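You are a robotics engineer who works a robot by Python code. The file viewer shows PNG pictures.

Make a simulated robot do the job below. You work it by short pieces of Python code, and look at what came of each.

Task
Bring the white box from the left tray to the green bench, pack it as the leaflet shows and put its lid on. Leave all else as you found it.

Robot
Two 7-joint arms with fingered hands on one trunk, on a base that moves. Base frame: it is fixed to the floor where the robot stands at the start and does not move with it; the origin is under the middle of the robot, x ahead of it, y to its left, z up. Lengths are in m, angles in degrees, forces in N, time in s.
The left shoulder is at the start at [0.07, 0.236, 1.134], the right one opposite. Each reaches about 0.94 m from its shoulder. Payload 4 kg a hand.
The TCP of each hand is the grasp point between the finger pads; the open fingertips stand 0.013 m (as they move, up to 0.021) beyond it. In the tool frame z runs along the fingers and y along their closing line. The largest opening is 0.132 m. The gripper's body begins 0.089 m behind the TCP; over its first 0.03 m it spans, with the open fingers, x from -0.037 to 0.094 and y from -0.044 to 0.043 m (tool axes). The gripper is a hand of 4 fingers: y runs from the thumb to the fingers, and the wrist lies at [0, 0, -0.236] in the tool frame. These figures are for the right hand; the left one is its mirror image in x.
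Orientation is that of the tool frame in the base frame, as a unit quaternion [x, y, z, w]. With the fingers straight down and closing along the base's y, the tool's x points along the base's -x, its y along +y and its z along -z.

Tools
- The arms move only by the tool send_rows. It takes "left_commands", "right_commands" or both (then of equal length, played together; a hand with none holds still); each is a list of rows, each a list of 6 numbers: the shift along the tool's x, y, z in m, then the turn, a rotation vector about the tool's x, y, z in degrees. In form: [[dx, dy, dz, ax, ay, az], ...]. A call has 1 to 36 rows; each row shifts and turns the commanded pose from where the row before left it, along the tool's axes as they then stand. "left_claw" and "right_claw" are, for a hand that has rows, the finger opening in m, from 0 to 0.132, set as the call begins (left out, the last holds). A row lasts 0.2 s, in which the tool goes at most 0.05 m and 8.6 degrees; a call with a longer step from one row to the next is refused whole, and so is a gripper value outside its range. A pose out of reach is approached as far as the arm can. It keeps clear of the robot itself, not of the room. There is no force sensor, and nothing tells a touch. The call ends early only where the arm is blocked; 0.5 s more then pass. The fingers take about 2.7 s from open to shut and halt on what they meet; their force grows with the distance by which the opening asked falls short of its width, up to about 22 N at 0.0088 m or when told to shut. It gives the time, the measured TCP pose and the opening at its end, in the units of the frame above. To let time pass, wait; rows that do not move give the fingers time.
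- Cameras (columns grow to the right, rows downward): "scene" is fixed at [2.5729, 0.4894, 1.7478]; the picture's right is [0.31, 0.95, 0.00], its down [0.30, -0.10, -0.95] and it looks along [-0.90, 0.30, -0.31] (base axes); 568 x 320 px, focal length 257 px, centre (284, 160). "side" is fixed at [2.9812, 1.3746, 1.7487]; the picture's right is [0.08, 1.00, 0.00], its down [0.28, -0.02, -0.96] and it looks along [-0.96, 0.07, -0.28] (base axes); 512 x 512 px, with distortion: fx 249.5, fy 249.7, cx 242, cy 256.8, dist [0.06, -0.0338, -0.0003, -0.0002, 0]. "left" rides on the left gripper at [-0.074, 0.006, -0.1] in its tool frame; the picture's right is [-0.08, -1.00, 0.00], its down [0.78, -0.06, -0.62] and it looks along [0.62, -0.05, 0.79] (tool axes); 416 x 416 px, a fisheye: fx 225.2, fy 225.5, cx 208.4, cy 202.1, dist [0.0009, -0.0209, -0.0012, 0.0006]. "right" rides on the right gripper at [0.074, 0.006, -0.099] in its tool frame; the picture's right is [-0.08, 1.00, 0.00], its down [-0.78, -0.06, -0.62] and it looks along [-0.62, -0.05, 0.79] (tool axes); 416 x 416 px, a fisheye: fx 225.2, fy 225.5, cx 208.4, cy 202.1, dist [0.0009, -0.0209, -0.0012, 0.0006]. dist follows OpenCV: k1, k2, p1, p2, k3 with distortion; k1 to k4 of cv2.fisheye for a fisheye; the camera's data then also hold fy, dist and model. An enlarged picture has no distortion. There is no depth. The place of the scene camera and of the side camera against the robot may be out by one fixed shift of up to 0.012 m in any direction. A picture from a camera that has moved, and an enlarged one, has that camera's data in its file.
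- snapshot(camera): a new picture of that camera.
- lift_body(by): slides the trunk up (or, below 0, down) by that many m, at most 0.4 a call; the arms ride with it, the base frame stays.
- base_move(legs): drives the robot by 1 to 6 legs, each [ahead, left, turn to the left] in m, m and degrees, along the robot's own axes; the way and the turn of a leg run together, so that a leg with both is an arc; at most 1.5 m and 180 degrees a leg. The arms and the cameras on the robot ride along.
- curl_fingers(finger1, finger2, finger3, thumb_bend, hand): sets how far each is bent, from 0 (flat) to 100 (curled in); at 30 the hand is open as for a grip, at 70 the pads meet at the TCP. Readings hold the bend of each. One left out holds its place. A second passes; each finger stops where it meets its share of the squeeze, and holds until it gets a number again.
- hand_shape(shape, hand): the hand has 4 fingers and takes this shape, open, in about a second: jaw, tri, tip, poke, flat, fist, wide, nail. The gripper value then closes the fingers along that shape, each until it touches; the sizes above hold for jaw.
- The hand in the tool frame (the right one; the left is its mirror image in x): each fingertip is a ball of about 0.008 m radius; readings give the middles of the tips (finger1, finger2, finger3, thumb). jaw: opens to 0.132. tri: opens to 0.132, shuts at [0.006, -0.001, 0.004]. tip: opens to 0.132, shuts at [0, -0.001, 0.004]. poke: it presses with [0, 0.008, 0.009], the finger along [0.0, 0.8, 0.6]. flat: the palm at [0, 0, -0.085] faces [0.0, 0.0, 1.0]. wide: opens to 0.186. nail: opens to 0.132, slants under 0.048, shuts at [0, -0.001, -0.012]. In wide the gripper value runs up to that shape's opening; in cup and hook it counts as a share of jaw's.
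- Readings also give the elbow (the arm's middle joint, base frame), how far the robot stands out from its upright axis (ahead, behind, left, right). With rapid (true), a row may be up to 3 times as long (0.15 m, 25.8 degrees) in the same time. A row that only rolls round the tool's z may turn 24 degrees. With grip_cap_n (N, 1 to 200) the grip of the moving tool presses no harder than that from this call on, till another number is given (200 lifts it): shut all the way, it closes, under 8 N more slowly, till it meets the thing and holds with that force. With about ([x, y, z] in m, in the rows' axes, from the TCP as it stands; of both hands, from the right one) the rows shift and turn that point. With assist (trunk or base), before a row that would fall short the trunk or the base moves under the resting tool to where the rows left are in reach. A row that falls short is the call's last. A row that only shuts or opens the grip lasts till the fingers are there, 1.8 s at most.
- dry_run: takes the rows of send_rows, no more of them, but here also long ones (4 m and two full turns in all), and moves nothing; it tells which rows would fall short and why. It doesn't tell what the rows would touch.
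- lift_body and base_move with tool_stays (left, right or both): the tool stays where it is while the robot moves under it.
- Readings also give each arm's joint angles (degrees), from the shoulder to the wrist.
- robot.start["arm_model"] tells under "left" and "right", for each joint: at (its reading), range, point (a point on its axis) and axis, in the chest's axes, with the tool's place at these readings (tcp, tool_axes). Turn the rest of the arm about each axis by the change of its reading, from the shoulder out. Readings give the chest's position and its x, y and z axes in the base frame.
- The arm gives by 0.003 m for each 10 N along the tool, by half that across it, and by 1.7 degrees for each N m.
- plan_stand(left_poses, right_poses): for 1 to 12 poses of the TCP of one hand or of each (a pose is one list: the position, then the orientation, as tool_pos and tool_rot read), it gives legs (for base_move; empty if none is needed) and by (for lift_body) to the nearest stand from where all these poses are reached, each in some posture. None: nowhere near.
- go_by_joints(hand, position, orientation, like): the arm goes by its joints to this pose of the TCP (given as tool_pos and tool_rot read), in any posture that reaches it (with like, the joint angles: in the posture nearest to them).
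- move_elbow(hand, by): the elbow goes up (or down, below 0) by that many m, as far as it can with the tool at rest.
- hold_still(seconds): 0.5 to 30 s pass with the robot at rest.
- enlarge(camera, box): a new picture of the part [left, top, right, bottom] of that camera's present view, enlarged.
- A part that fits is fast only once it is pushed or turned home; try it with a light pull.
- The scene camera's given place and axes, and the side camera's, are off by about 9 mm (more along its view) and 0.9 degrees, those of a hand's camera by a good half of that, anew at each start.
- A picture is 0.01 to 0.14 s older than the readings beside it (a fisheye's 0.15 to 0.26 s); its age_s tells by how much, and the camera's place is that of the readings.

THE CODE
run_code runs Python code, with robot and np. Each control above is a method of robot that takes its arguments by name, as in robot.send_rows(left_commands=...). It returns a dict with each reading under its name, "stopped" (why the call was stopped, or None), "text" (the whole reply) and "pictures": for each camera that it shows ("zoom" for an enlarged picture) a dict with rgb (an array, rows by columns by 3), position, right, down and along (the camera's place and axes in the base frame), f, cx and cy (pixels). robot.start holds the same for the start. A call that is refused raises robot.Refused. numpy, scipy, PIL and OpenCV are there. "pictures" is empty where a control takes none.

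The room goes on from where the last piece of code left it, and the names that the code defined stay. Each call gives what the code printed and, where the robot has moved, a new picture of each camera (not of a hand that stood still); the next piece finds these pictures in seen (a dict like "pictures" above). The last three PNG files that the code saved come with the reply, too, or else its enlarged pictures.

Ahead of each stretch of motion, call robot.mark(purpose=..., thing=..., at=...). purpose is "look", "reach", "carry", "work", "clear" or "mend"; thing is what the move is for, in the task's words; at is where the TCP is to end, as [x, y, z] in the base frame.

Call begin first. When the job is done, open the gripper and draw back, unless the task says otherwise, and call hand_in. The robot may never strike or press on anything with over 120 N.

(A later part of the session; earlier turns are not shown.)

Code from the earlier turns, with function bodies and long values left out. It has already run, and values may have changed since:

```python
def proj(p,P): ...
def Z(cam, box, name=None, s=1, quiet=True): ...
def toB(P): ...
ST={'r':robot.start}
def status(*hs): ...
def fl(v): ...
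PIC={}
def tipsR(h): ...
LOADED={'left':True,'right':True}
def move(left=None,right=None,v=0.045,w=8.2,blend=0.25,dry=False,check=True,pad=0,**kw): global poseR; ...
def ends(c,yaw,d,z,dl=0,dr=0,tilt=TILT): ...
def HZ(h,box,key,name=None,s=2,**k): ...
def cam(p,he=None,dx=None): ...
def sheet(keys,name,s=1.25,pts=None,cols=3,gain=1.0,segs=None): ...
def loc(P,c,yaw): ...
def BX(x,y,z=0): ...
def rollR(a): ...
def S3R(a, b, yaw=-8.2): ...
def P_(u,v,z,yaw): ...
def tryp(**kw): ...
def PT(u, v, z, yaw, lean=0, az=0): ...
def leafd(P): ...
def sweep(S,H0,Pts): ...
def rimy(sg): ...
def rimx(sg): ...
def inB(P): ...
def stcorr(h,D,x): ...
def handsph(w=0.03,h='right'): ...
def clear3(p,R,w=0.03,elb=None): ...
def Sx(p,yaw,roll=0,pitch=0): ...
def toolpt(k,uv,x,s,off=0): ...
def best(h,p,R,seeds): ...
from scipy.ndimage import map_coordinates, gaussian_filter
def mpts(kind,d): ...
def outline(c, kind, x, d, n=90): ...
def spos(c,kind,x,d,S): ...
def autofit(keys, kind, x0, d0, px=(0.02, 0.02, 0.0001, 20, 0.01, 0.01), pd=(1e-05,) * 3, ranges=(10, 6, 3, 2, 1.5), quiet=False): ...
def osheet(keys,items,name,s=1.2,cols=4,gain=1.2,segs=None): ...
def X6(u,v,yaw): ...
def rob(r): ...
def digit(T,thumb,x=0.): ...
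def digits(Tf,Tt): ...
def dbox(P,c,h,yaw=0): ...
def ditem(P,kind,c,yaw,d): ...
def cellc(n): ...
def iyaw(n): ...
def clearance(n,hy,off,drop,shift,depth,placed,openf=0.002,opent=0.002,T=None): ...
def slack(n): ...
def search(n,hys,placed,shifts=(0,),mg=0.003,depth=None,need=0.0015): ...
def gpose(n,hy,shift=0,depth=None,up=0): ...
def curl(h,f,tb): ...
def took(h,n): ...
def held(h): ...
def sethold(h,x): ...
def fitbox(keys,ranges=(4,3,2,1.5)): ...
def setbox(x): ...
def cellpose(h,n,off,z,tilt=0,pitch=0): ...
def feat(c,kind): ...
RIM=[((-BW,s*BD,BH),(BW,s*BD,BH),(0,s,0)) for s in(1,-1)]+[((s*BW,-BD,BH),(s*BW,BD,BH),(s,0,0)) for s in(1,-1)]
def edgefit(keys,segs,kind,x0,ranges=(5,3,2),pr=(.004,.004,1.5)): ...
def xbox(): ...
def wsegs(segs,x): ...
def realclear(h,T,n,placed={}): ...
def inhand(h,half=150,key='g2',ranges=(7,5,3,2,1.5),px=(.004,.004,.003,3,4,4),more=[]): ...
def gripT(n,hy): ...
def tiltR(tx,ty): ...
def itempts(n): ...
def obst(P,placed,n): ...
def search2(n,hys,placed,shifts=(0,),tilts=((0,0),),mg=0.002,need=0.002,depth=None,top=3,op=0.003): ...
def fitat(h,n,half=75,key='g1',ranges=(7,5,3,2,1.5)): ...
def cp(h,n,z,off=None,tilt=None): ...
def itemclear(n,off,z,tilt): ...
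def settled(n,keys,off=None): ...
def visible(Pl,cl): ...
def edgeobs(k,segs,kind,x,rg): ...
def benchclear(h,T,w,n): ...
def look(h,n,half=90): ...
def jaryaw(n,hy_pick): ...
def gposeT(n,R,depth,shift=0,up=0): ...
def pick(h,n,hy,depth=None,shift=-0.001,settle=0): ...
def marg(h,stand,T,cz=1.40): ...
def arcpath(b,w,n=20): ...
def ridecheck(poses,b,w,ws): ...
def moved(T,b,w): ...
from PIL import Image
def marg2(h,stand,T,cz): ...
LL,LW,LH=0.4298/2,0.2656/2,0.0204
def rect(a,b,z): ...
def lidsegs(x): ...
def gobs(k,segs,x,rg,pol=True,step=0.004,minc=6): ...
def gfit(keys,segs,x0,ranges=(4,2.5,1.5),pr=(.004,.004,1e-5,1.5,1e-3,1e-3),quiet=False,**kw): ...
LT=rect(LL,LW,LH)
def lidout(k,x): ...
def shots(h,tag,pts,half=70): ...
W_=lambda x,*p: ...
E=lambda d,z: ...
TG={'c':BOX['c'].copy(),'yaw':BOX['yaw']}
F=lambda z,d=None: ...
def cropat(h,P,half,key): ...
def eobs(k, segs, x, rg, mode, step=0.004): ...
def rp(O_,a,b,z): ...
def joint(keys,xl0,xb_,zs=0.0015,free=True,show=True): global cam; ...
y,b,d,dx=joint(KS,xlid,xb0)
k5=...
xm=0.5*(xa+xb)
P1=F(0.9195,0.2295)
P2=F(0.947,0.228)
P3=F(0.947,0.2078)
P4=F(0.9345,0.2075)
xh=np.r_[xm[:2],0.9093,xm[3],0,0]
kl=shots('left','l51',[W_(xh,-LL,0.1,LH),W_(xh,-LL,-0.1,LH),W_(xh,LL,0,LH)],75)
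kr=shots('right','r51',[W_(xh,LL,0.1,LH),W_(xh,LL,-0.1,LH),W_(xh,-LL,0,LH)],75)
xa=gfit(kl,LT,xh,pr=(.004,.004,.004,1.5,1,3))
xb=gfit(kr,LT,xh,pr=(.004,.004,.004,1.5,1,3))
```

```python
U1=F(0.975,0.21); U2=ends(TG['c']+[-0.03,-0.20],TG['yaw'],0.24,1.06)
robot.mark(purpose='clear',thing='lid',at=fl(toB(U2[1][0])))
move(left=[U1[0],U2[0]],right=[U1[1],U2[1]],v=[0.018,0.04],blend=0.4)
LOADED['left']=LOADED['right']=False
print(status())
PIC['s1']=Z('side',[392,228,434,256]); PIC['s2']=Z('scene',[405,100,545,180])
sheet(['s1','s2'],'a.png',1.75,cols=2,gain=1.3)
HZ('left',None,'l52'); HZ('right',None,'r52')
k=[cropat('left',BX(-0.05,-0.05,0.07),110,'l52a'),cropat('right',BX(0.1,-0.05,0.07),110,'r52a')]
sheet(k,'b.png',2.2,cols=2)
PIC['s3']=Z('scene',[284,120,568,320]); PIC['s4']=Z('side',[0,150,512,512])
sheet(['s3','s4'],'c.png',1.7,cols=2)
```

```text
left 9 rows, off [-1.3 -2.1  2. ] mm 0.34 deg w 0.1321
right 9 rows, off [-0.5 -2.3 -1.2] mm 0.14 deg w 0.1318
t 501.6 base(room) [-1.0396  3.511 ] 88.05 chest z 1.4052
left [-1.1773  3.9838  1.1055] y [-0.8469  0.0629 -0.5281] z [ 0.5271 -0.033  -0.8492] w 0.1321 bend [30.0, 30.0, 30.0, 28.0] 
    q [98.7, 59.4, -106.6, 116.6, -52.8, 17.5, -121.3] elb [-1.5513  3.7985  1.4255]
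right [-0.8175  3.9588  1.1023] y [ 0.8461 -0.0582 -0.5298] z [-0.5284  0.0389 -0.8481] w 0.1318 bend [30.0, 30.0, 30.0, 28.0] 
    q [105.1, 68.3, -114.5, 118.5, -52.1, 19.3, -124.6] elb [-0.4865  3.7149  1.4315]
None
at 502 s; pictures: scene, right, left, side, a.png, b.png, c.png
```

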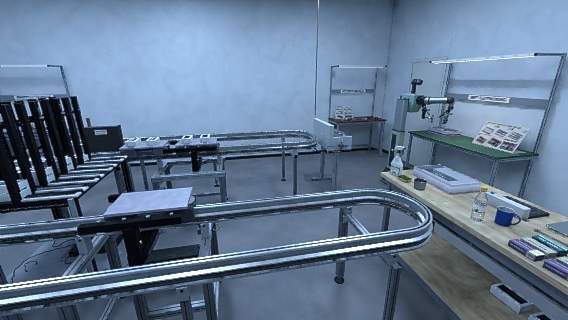

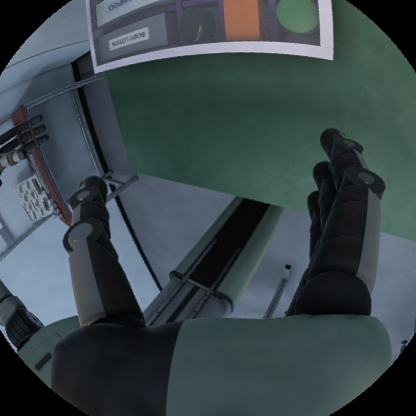

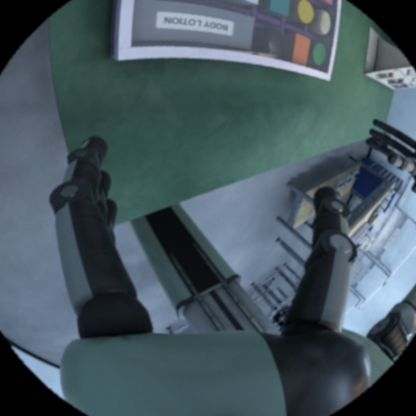

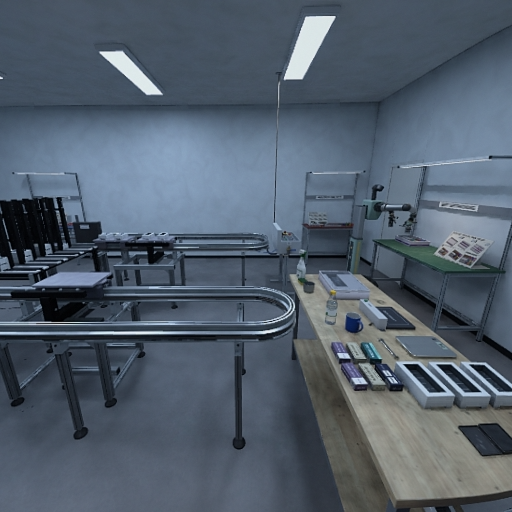

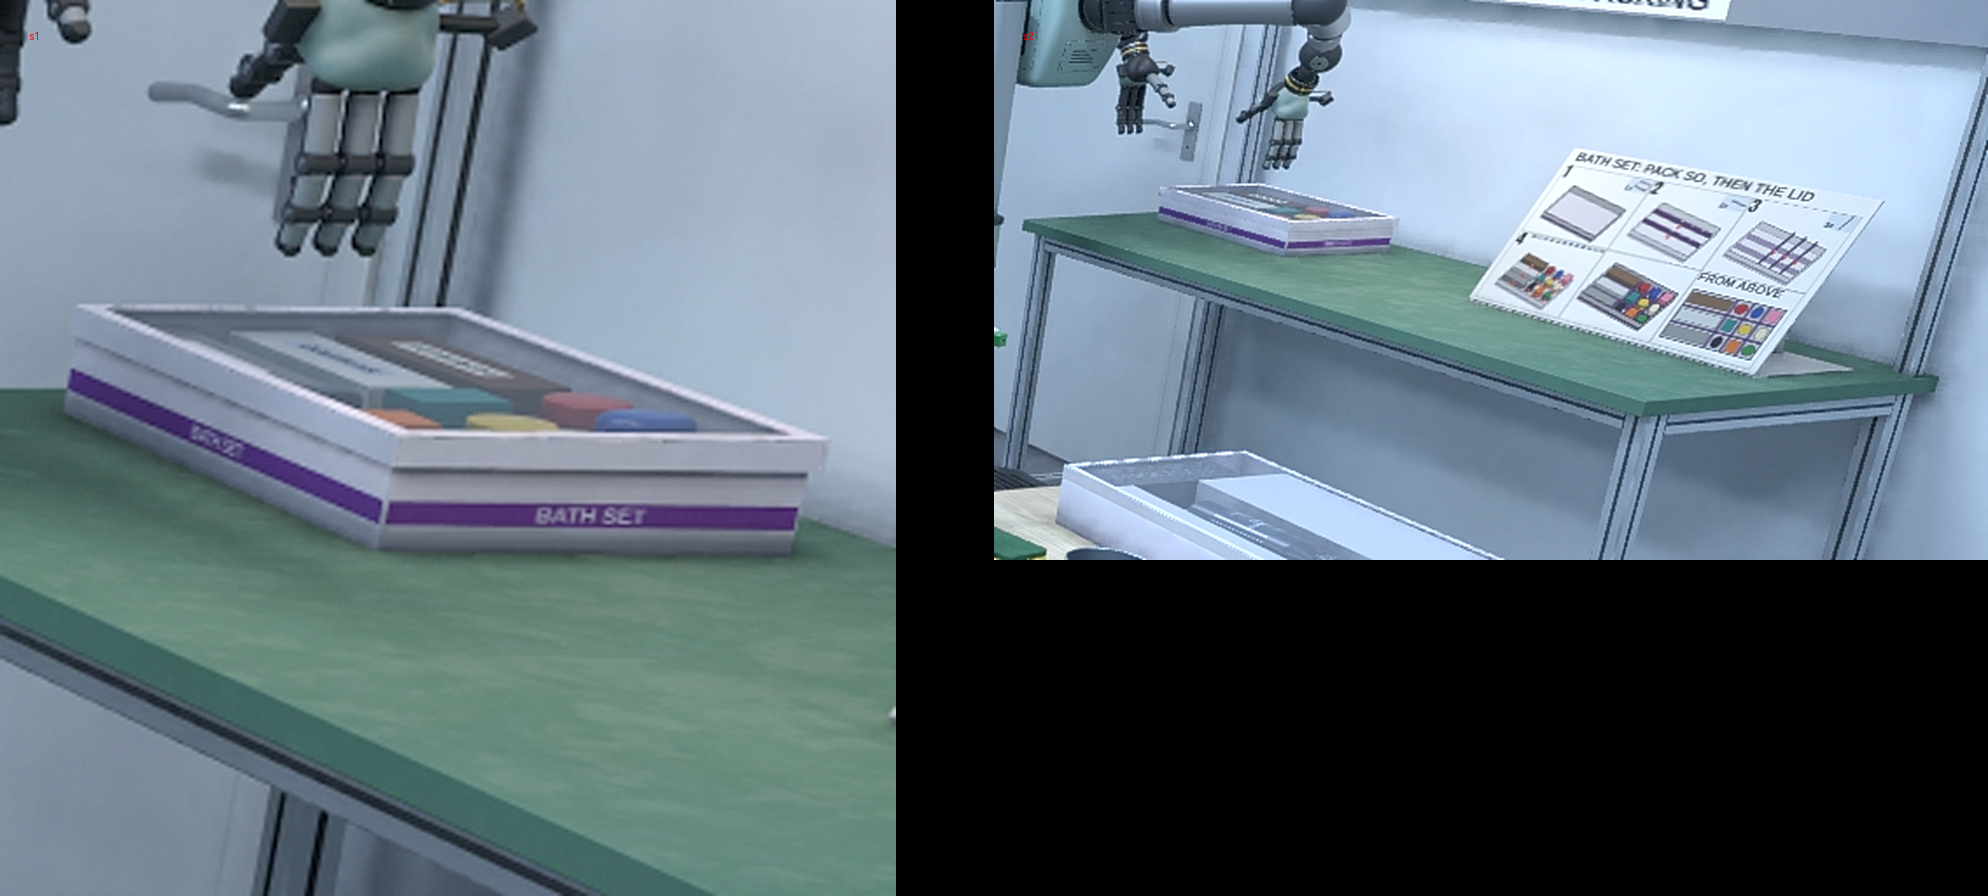

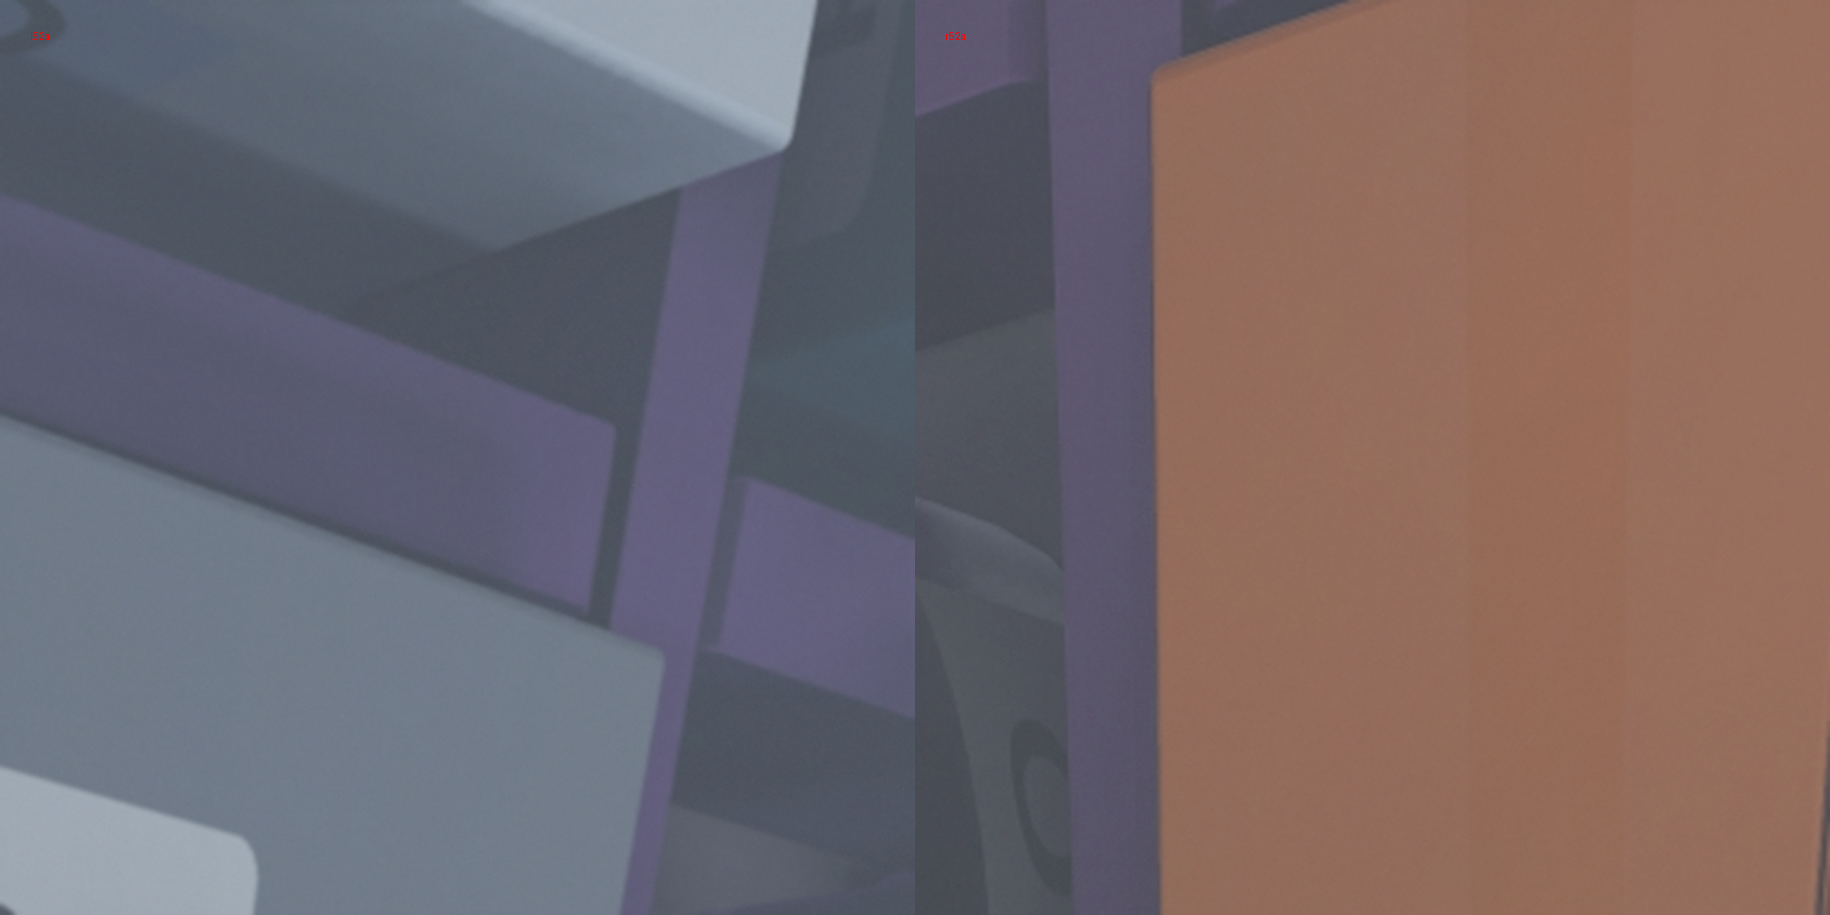

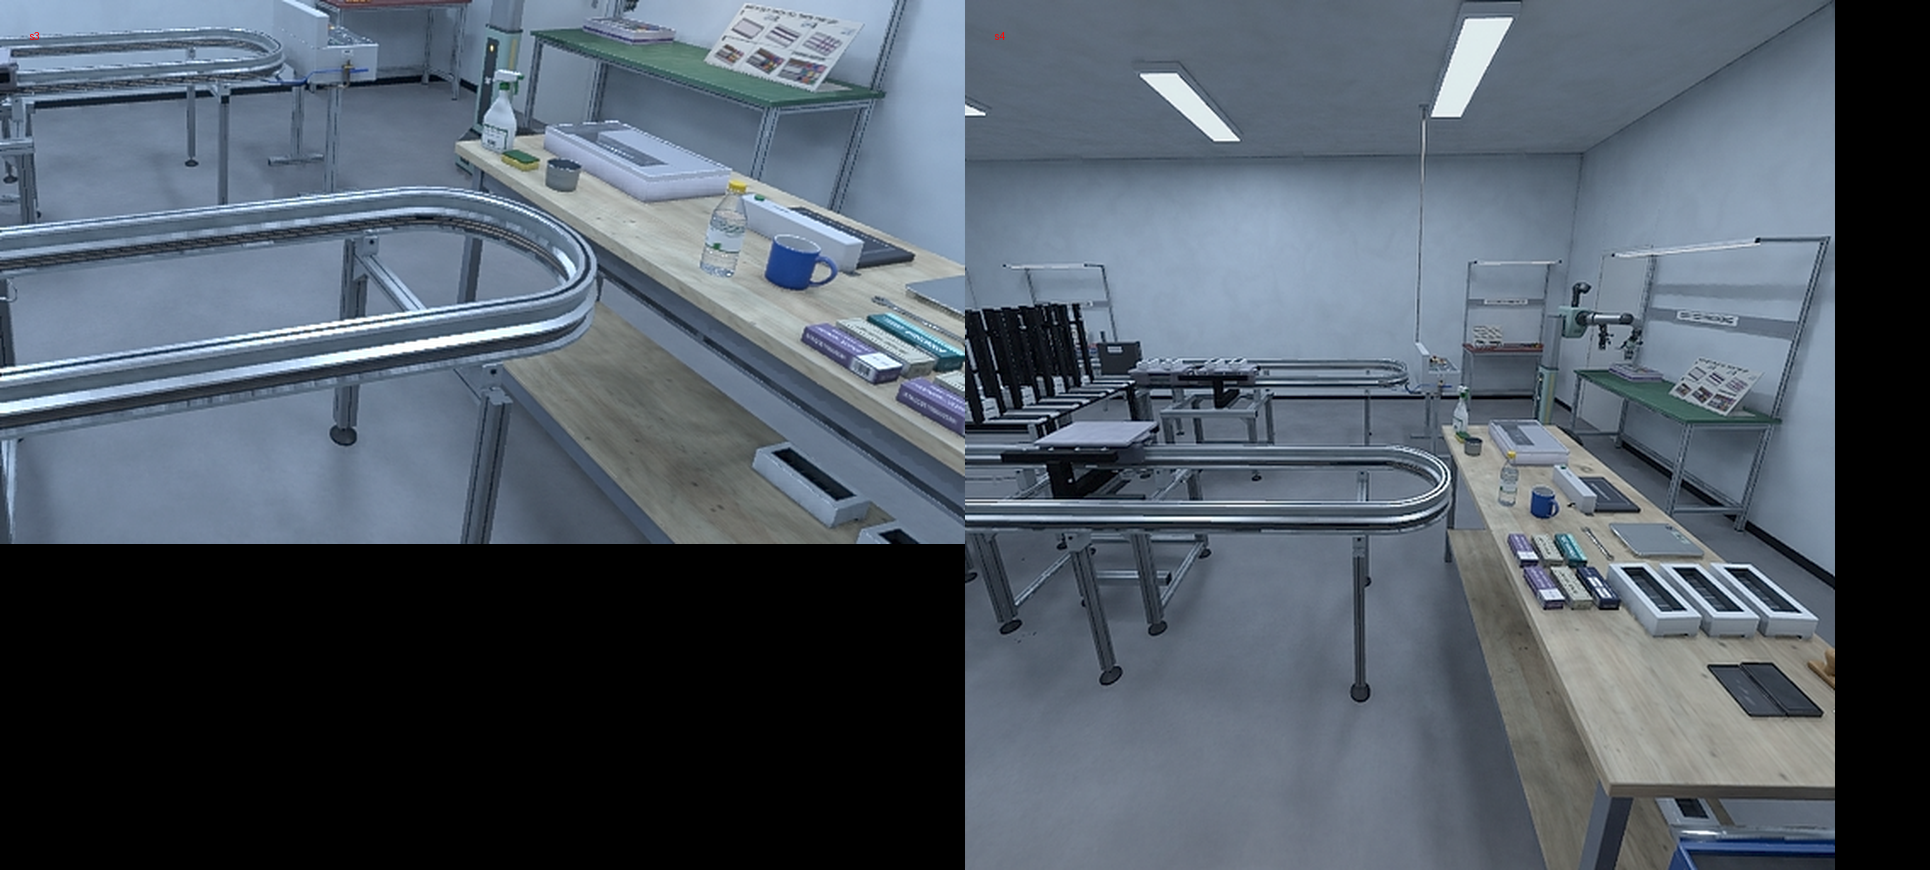

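```python
rows=[]
for c_ in ('scene','side'):
    a0=robot.start['pictures'][c_]['rgb'].astype(float); a1=robot.snapshot(camera=c_)['pictures'][c_]['rgb'].astype(float)
    a1*=a0.mean()/a1.mean(); d_=gaussian_filter(np.abs(a0-a1).max(2),1.0); D=np.repeat(np.clip((d_-8)*8,0,255)[...,None],3,2)
    rows.append(Image.fromarray(np.clip(np.concatenate([a0,a1,D],1),0,255).astype(np.uint8)))
S_=Image.new('RGB',(max(r.width for r in rows),sum(r.height for r in rows))); S_.paste(rows[0],(0,0)); S_.paste(rows[1],(0,rows[0].height)); S_.save('a.png')
```

```text
at 502 s; pictures: a.png
```

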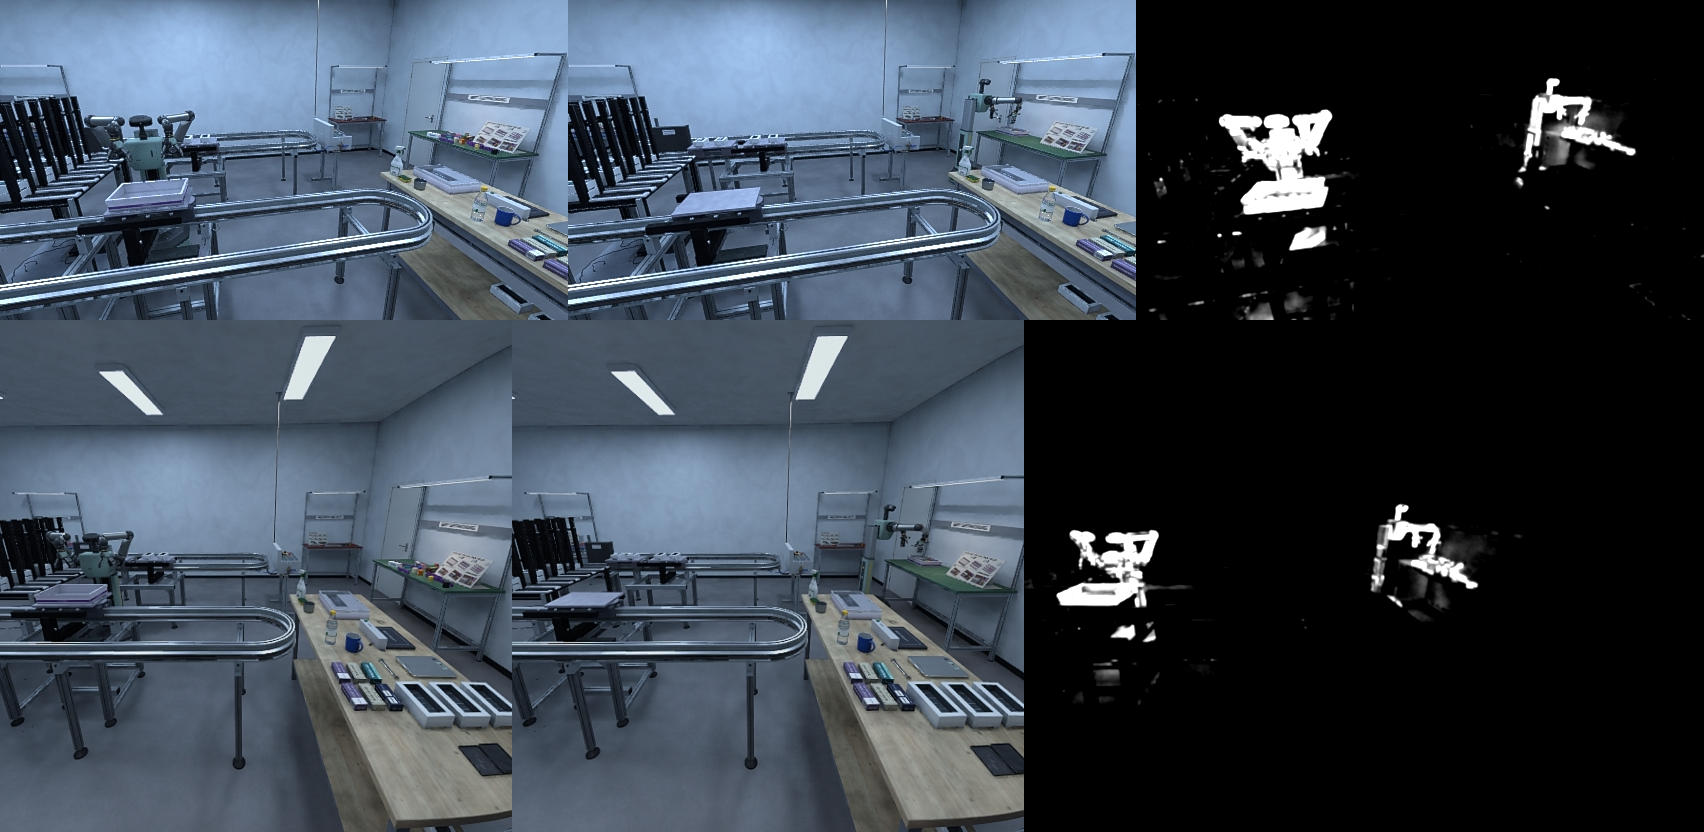

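Request:
hand_in()

```text
Handed in.
```

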